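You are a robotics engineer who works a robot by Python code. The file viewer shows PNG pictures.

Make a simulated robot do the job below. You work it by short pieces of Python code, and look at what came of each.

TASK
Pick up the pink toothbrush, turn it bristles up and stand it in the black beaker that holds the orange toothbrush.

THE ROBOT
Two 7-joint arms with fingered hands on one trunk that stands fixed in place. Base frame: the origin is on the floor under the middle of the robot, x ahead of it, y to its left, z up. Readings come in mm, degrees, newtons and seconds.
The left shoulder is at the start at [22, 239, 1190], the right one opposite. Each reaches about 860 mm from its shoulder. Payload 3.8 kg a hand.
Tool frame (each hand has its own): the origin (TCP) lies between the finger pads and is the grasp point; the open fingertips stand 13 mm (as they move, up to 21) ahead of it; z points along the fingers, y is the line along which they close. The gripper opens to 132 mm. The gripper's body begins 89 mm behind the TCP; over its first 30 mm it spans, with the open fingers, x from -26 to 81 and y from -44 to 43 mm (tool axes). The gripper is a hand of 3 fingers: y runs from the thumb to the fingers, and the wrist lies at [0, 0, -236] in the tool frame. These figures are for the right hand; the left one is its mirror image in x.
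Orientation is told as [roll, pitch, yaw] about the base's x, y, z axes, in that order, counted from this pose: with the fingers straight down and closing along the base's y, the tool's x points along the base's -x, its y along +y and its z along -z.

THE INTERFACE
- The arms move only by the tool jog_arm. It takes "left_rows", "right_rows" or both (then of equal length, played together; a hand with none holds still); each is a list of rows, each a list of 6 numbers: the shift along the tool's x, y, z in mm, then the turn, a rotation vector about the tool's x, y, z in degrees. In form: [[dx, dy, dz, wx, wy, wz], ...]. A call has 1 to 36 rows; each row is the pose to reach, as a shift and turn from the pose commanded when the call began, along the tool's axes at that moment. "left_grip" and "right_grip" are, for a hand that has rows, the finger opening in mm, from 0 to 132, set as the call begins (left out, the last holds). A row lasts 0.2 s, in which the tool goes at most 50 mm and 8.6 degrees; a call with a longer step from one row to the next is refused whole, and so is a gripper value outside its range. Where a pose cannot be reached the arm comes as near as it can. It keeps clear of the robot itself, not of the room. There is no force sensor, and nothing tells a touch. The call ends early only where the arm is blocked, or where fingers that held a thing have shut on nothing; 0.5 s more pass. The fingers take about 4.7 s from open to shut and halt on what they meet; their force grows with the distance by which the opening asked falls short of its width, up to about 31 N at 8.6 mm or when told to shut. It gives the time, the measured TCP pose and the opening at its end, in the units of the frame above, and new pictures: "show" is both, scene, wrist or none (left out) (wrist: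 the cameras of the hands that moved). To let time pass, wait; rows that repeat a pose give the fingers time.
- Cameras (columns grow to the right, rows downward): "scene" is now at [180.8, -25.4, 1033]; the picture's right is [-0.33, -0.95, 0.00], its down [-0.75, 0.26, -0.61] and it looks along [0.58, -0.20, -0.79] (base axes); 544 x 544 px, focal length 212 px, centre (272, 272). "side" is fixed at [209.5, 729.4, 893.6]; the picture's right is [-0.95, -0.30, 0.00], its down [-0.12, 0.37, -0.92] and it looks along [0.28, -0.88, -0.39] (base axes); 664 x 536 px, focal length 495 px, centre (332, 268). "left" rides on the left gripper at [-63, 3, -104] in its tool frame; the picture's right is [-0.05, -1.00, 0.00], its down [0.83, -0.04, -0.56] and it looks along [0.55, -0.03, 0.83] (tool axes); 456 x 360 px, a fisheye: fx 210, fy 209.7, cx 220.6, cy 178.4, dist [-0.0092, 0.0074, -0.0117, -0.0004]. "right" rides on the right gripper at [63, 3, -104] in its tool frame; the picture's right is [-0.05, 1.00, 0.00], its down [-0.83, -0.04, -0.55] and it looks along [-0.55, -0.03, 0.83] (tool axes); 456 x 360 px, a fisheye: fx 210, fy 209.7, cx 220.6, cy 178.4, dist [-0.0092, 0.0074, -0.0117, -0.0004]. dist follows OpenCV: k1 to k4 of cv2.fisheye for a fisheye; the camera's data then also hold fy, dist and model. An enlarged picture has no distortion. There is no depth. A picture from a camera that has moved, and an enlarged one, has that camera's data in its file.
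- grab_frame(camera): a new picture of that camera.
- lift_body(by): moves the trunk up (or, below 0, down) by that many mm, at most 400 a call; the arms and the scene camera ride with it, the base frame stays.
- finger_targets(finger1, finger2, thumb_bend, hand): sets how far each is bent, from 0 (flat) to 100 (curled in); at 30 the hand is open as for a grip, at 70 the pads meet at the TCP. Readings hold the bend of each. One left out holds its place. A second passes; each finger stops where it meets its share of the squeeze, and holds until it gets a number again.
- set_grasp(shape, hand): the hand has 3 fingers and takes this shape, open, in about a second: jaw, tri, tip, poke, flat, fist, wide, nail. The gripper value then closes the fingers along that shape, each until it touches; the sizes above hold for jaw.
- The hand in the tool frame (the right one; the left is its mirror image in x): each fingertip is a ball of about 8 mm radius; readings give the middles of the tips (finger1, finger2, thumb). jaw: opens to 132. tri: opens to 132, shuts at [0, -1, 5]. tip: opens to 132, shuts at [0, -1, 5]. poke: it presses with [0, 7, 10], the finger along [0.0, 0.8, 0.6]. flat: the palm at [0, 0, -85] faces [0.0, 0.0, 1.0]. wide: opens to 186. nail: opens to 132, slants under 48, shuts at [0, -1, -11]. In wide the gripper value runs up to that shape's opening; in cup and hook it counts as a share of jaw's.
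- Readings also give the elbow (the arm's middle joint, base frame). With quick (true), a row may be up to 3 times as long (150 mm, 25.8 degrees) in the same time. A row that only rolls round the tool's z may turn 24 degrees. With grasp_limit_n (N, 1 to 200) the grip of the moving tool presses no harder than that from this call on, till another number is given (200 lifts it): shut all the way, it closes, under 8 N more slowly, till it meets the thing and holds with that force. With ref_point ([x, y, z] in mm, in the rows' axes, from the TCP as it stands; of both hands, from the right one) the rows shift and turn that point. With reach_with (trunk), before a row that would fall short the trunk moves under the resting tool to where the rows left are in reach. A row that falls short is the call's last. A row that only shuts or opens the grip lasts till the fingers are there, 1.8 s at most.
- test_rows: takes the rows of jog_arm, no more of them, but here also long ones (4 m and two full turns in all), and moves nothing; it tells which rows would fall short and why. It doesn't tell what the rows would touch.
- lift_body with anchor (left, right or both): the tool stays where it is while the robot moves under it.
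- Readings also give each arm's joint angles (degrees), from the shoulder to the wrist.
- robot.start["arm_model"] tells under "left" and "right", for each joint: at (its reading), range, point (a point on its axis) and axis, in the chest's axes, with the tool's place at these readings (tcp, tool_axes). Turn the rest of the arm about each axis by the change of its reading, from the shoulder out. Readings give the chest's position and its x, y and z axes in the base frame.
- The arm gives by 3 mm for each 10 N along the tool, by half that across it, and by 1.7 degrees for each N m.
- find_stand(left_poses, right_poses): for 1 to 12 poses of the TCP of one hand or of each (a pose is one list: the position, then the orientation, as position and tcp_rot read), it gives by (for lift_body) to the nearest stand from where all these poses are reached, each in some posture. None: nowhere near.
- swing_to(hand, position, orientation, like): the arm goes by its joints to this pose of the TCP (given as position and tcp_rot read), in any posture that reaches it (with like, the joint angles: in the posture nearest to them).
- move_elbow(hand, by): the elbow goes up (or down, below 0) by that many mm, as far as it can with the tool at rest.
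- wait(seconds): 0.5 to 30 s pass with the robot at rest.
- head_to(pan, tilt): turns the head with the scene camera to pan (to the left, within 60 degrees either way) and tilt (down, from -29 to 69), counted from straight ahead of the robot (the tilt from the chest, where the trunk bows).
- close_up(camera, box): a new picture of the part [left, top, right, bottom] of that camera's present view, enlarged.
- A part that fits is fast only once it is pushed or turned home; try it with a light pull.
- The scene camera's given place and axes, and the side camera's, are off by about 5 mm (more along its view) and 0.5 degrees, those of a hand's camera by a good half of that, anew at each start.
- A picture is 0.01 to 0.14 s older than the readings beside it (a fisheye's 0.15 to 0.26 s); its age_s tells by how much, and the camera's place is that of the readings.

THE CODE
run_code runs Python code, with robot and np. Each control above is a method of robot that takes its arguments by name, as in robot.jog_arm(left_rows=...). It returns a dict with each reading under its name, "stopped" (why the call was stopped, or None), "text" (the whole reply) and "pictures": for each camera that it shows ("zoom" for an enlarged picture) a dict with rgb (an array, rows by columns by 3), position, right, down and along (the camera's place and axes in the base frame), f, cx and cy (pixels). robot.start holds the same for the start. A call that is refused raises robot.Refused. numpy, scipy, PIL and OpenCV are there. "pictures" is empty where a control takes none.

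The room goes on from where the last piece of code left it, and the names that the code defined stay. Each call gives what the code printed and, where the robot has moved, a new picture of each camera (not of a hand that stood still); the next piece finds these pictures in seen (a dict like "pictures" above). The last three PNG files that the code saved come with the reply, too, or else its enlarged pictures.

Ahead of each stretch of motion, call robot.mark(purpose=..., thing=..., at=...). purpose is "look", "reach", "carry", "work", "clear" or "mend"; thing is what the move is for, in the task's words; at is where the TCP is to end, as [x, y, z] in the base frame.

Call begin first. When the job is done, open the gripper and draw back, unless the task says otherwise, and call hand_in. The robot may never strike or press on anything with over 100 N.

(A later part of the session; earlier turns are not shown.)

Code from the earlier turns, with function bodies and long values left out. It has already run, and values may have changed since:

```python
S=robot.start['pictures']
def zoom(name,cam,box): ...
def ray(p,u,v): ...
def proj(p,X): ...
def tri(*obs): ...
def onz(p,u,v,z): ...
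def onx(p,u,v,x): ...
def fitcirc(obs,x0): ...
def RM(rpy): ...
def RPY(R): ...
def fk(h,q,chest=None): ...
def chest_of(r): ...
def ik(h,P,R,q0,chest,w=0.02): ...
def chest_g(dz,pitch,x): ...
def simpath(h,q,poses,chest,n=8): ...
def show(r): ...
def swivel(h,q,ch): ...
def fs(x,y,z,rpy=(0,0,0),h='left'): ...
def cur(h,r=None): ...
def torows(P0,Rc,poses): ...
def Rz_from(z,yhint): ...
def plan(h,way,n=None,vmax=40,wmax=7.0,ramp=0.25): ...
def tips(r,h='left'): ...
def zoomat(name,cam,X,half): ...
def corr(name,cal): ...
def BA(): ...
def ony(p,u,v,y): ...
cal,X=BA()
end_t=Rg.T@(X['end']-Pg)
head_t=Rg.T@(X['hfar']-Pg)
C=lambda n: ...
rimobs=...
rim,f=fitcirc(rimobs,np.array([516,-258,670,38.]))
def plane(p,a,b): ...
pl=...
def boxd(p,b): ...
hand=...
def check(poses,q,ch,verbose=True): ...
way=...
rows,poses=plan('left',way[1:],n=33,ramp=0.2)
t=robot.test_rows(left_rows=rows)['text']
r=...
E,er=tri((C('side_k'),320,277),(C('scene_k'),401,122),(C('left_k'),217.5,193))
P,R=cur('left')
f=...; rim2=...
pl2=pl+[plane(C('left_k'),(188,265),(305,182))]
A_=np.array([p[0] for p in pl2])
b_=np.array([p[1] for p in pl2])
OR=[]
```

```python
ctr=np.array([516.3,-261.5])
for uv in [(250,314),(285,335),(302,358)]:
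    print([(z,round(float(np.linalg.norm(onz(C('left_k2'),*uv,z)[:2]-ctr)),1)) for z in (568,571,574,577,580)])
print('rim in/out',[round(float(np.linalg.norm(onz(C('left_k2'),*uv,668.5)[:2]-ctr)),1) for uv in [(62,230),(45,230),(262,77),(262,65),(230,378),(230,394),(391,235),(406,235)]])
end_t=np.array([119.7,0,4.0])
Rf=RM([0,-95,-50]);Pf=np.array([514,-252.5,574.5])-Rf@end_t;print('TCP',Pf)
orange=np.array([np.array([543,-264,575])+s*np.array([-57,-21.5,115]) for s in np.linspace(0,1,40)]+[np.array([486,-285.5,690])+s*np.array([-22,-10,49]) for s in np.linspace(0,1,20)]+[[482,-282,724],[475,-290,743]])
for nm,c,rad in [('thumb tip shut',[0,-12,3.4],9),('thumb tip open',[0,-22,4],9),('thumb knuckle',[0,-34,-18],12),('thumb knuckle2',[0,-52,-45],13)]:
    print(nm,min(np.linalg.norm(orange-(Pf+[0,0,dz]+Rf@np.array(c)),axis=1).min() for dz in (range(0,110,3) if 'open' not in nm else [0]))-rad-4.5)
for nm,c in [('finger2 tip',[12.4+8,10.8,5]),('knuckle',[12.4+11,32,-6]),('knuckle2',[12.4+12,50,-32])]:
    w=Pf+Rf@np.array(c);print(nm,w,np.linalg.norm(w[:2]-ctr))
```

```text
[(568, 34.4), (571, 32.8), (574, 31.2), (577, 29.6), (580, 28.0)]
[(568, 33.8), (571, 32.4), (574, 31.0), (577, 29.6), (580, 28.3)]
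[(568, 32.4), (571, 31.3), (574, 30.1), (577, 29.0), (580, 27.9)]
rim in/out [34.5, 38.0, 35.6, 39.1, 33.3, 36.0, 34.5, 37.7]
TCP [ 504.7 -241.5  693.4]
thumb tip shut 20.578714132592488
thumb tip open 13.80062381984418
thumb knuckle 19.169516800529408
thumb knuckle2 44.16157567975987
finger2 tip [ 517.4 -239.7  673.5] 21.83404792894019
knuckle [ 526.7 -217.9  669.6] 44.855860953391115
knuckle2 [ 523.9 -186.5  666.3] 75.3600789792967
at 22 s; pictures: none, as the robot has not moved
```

```python
Pf=np.array([504.7,-241.8,694.5])
rows,poses=plan('left',[(Pf,Rf)],n=10,ramp=0.35)
t=robot.test_rows(left_rows=rows)['text'];print(t)
robot.mark(purpose='carry',thing='pink toothbrush',at=Pf.tolist())
if t.startswith('every row'):
    r=robot.jog_arm(left_rows=rows);show(r);last=r
    for nm,cam,hf in [('side_l','side',60),('scene_l','scene',80),('left_l','left',130)]:
        p=zoomat(nm,cam,[512,-255,675],hf)
    P,R=cur('left');print(P+R@end_t)
```

```text
every row is in reach
left fingertips at the last pose, as now bent (base frame): [[516.0, -239.0, 709.0], [518.0, -240.0, 685.0], [499.0, -253.0, 697.0]]
stopped None
time 23.9
left_position [505.8, -243.6, 695.0]
left_tcp_rot [-180.0, -84.9, 129.9]
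left_finger_gap 6.4
left_fingertips [[-11.5, 9.5, 4.5], [12.4, 10.8, 4.9], [0.1, -12.1, 3.4]]
left_joint angles [57.1, 2.0, -42.8, 101.2, -20.4, -21.8, 118.8]
left_elbow [216.7, 183.6, 579.5]
right_position [324.9, -105.4, 163.5]
right_tcp_rot [0.1, 0.0, -0.2]
right_joint angles [39.9, 13.1, -34.9, 68.1, 8.7, -63.1, -47.6]
right_elbow [135.2, -271.9, 560.8]
trunk travel left (down, up) [-192.0, 290.0]
chest position [76.0, -0.2, 898.7]
chest axes [[0.7807, 0.0, -0.6249], [0.0, 1.0, 0.0], [0.6249, 0.0, 0.7807]]
head pan, tilt [-0.1, 52.4]
side_l (536, 664, 3) {'position': array([209.5, 729.4, 893.6]), 'right': array([-1. , -0.3,  0. ]), 'down': array([-0.1,  0.4, -0.9]), 'along': array([ 0.3, -0.9, -0.4]), 'f': 2212.9, 'cx': 318.6, 'cy': 701.3, 'age_s': 0.113}
scene_l (544, 544, 3) {'position': array([160.5,  -0.1, 710.3]), 'right': array([-0., -1.,  0.]), 'down': array([-0.8,  0. , -0.6]), 'along': array([ 0.6, -0. , -0.8]), 'f': 719.1, 'cx': -380.8, 'cy': 924.8, 'age_s': 0.041}
left_l (456, 456, 3) {'position': array([ 437.5, -156.5,  749.2]), 'right': array([-0.8, -0.6,  0.1]), 'down': array([-0.3,  0.3, -0.9]), 'along': array([ 0.5, -0.7, -0.5]), 'f': 257.1, 'cx': 224.3, 'cy': 206.6, 'age_s': 0.193}
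[ 515.2 -254.8  576.1]
at 24 s; pictures: scene, left, side, side_l.png, scene_l.png, left_l.png
```

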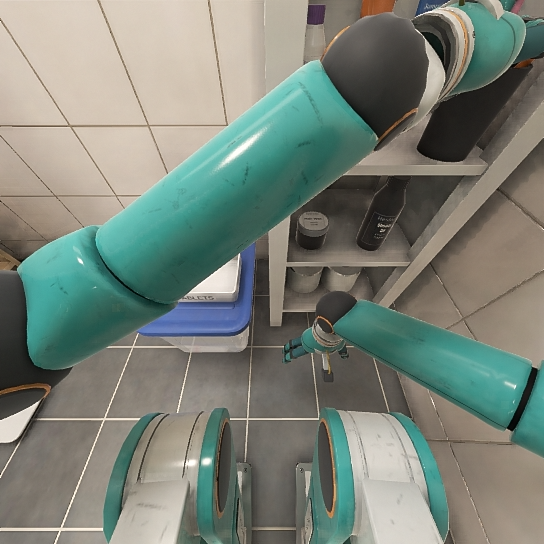

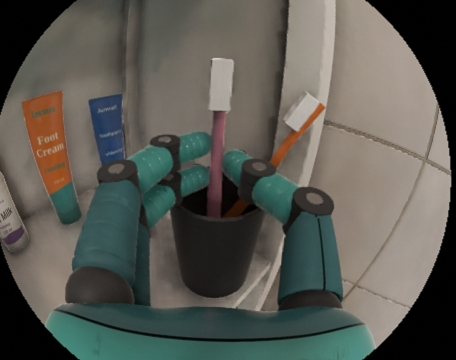

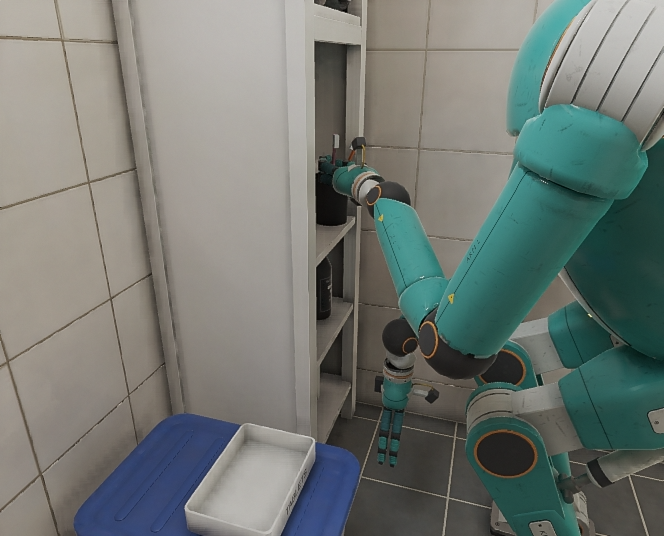

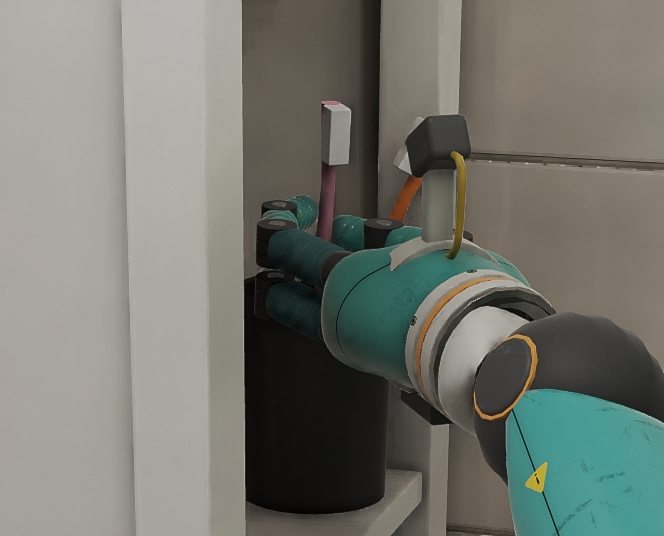

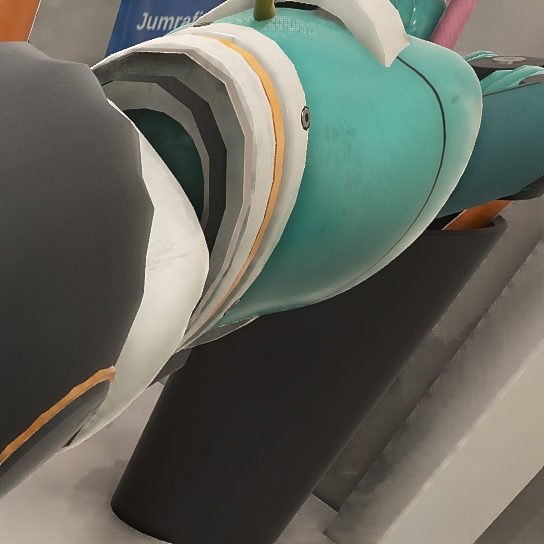

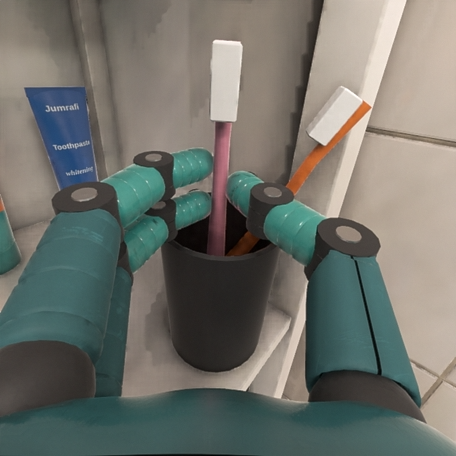

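```python
robot.mark(purpose='clear',thing='pink toothbrush',at=[405,-150,730])
r=robot.jog_arm(left_rows=[[0,0,0,0,0,0]],left_grip=28);show(r);last=r
for nm,cam,hf in [('side_m','side',60),('left_m','left',130)]:
    p=zoomat(nm,cam,[512,-255,675],hf)
```

```text
stopped None
time 25.1
left_position [505.7, -243.4, 695.7]
left_tcp_rot [180.0, -84.9, 129.9]
left_finger_gap 26.9
left_fingertips [[-11.8, 21.7, 4.2], [11.8, 20.6, 5.3], [-0.4, -23.3, 3.9]]
left_joint angles [57.2, 2.0, -42.8, 101.2, -20.4, -21.9, 118.9]
left_elbow [216.7, 183.6, 579.5]
right_position [324.9, -105.4, 163.5]
right_tcp_rot [0.1, 0.0, -0.2]
right_joint angles [39.9, 13.1, -34.9, 68.1, 8.7, -63.1, -47.6]
right_elbow [135.2, -271.9, 560.8]
trunk travel left (down, up) [-192.0, 290.0]
chest position [76.0, -0.2, 898.7]
chest axes [[0.7807, 0.0, -0.6249], [0.0, 1.0, 0.0], [0.6249, 0.0, 0.7807]]
head pan, tilt [-0.1, 52.4]
side_m (536, 664, 3) {'position': array([209.5, 729.4, 893.6]), 'right': array([-1. , -0.3,  0. ]), 'down': array([-0.1,  0.4, -0.9]), 'along': array([ 0.3, -0.9, -0.4]), 'f': 2212.9, 'cx': 318.6, 'cy': 701.3, 'age_s': 0.112}
left_m (456, 456, 3) {'position': array([ 435.6, -156.7,  749.3]), 'right': array([-0.8, -0.6,  0.1]), 'down': array([-0.3,  0.3, -0.9]), 'along': array([ 0.5, -0.7, -0.5]), 'f': 258.0, 'cx': 229.3, 'cy': 209.2, 'age_s': 0.192}
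at 25 s; pictures: scene, left, side, side_m.png, left_m.png
```

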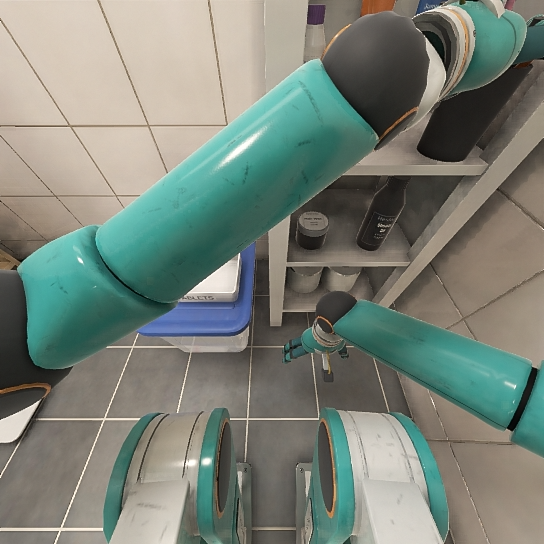

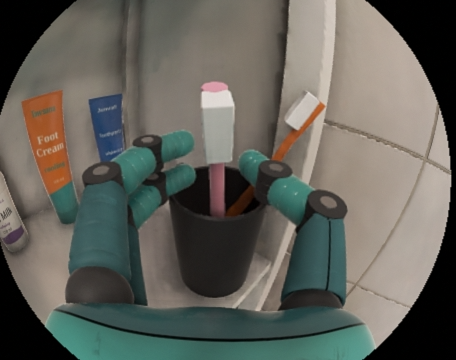

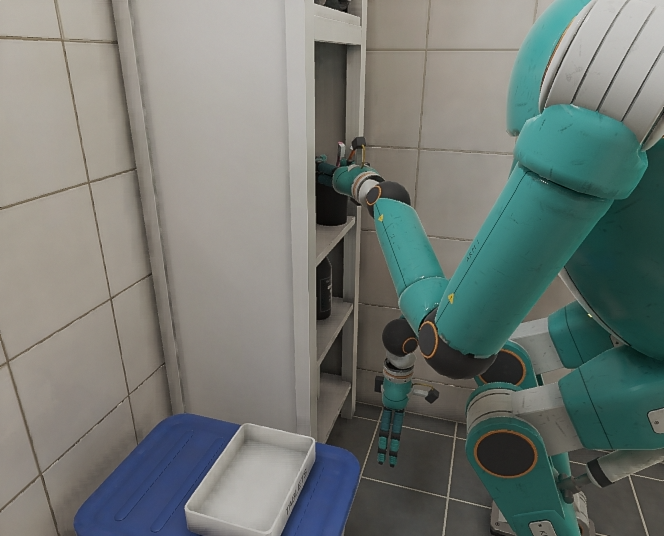

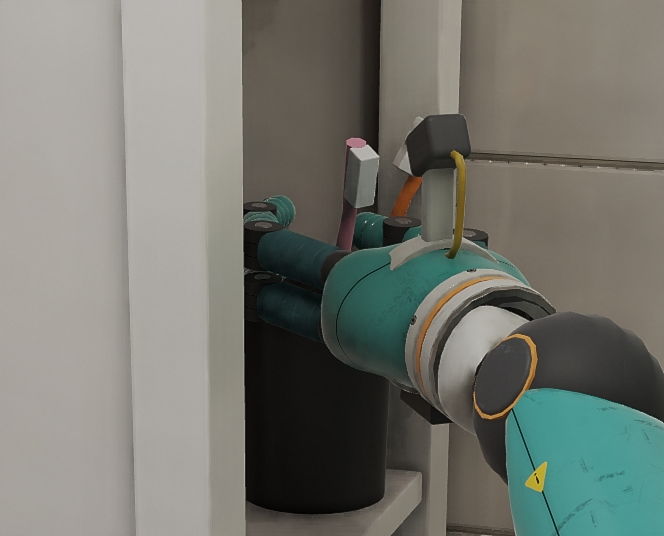

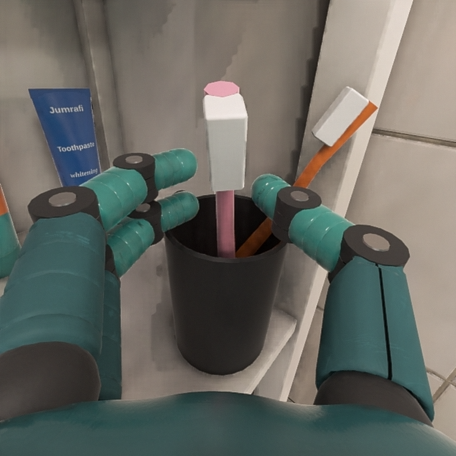

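```python
P,R=cur('left');f=np.array([np.cos(np.radians(-50)),np.sin(np.radians(-50)),0])
rows,poses=plan('left',[(P-30*f+[0,0,3],R),(P-65*f+[0,0,6],R),([398,-135,708],RM([0,-90,-61]))],n=11,ramp=0.2)
t=robot.test_rows(left_rows=rows)['text'];print(t)
hand+= [([0,74,5],22),([0,65,-35],24)]
check(poses,np.array(last['left_joint angles']),chest_of(last))
if t.startswith('every row'):
    robot.mark(purpose='clear',thing='pink toothbrush',at=[398,-135,708])
    r=robot.jog_arm(left_rows=rows,left_grip=100);show(r);last=r
    for nm,cam,hf in [('side_n','side',60),('left_n','left',95)]:
        p=zoomat(nm,cam,[505,-255,665],hf)
```

```text
every row is in reach
left fingertips at the last pose, as now bent (base frame): [[420.0, -128.0, 720.0], [419.0, -128.0, 696.0], [380.0, -149.0, 708.0]]
[ 503.2 -240.4  696.1] q [ 57.   2. -43. 102. -20. -22. 119.] e0 el [212. 187. 580.] wr [352. -60. 675.] 3 ('shelf', 10)
[ 495.6 -231.3  697.3] q [ 56.   4. -43. 105. -20. -23. 119.] e0 el [207. 196. 577.] wr [345. -51. 676.] 4 ('shelf', 10)
[ 484.4 -218.   699. ] q [ 54.   6. -44. 108. -20. -24. 118.] e0 el [199. 208. 573.] wr [333. -38. 678.] 6 ('shelf', 10)
[ 473.5 -204.5  700.5] q [ 51.   7. -45. 112. -20. -25. 118.] e0 el [190. 220. 569.] wr [322. -25. 679.] 7 ('shelf', 10)
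[ 462.  -191.6  701.9] q [ 50.   9. -45. 116. -19. -26. 118.] e0 el [184. 235. 567.] wr [311. -11. 681.] 9 ('shelf', 10)
[ 449.8 -179.3  703.3] q [ 49.  13. -46. 120. -17. -28. 118.] e0 el [185. 253. 568.] wr [303.   5. 685.] 15 ('shelf', 10)
[ 437.3 -167.3  704.6] q [ 50.  17. -47. 123. -14. -29. 118.] e0 el [191. 275. 571.] wr [298.  23. 690.] 26 ('shelf', 10)
[ 424.3 -155.7  705.8] q [ 50.  21. -48. 127. -10. -31. 118.] e0 el [199. 298. 577.] wr [293.  41. 697.] 35 ('postL', 14)
[ 410.8 -144.6  707. ] q [ 51.  26. -49. 131.  -7. -32. 118.] e0 el [207. 320. 584.] wr [289.  58. 703.] 29 ('postL', 14)
[ 401.2 -137.4  707.8] q [ 52.  28. -49. 133.  -5. -32. 119.] e0 el [211. 333. 589.] wr [285.  68. 707.] 27 ('postL', 14)
[ 398. -135.  708.] q [ 52.  29. -50. 134.  -4. -32. 119.] e0 el [212. 337. 591.] wr [283.  72. 708.] 27 ('postL', 14)
stopped None
time 27.7
left_position [397.9, -133.8, 708.0]
left_tcp_rot [108.1, -89.9, -169.4]
left_finger_gap 98.6
left_fingertips [[-12.8, 56.4, 5.7], [11.8, 57.7, 5.0], [0.0, -59.0, 5.9]]
left_joint angles [51.7, 29.7, -50.0, 134.2, -5.0, -32.5, 119.5]
left_elbow [211.7, 342.5, 590.0]
right_position [324.9, -105.4, 163.6]
right_tcp_rot [0.1, 0.0, -0.2]
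right_joint angles [39.9, 13.2, -34.9, 68.3, 8.7, -63.1, -47.5]
right_elbow [135.5, -272.0, 560.9]
trunk travel left (down, up) [-192.0, 290.0]
chest position [78.3, 0.1, 898.7]
chest axes [[0.7805, 0.0, -0.6251], [0.0, 1.0, 0.0], [0.6251, 0.0, 0.7805]]
head pan, tilt [-0.1, 52.4]
side_n (536, 664, 3) {'position': array([209.5, 729.4, 893.6]), 'right': array([-1. , -0.3,  0. ]), 'down': array([-0.1,  0.4, -0.9]), 'along': array([ 0.3, -0.9, -0.4]), 'f': 2212.9, 'cx': 305.2, 'cy': 678.9, 'age_s': 0.06}
left_n (456, 456, 3) {'position': array([348.1, -40.3, 769.7]), 'right': array([-0.9, -0.5,  0.1]), 'down': array([-0.3,  0.5, -0.8]), 'along': array([ 0.4, -0.7, -0.6]), 'f': 371.7, 'cx': 312.1, 'cy': 352.7, 'age_s': 0.174}
at 28 s; pictures: scene, left, side, side_n.png, left_n.png
```

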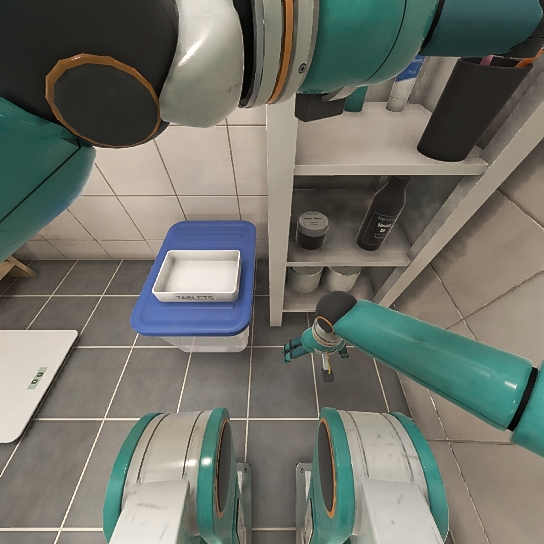

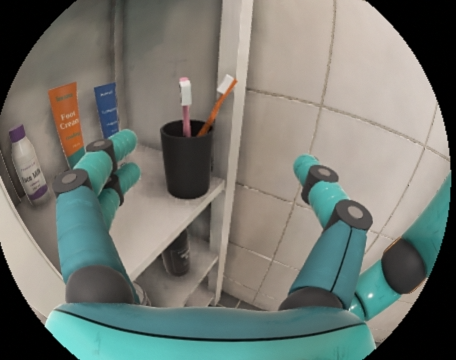

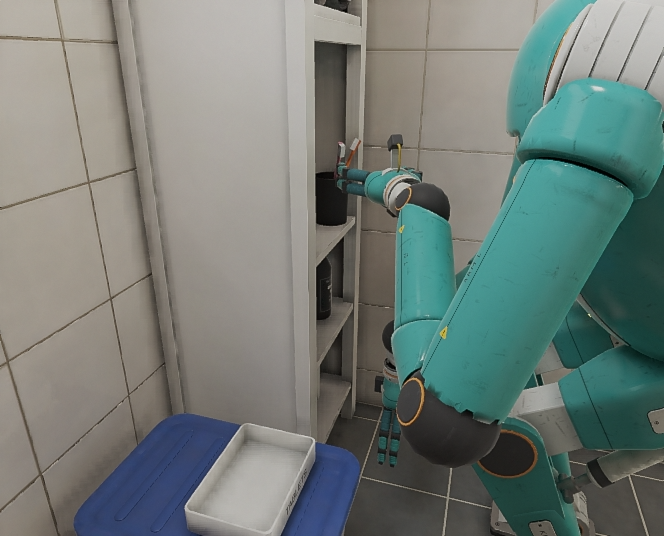

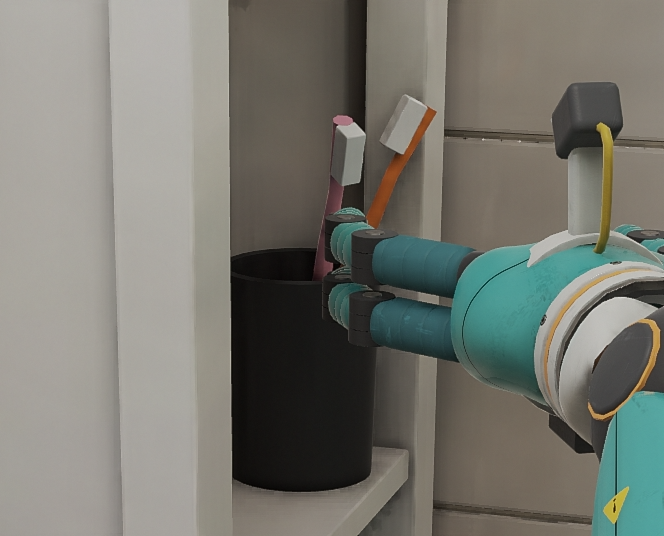

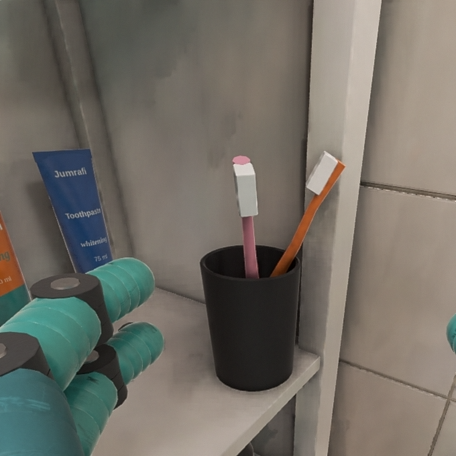

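```python
top,e1=tri((C('side_n'),343,121),(C('left_n'),241,160),(C('left_m'),222,89),(C('side_m'),356,143))
low=onz(C('left_n'),252,276,668.5)
d=(top-low)/np.linalg.norm(top-low)
print('top',top,e1,'at rim',low,'lean',np.degrees(np.arccos(d[2])),'end',top-181*d)
print('nearest fingertip',min(np.linalg.norm(t_-(low+s*(top-low))) for t_ in tips(last) for s in np.linspace(0,1,9)))
```

```text
top [ 482.9 -214.4  744.4] [0.3 0.1 0.5 0.2] at rim [ 496.4 -237.7  668.5] lean 19.53146097240896 end [ 513.2 -266.8  573.8]
nearest fingertip 110.34081221506013
at 28 s; pictures: none, as the robot has not moved
```

Request:
hand_in()

```text
Handed in.
```

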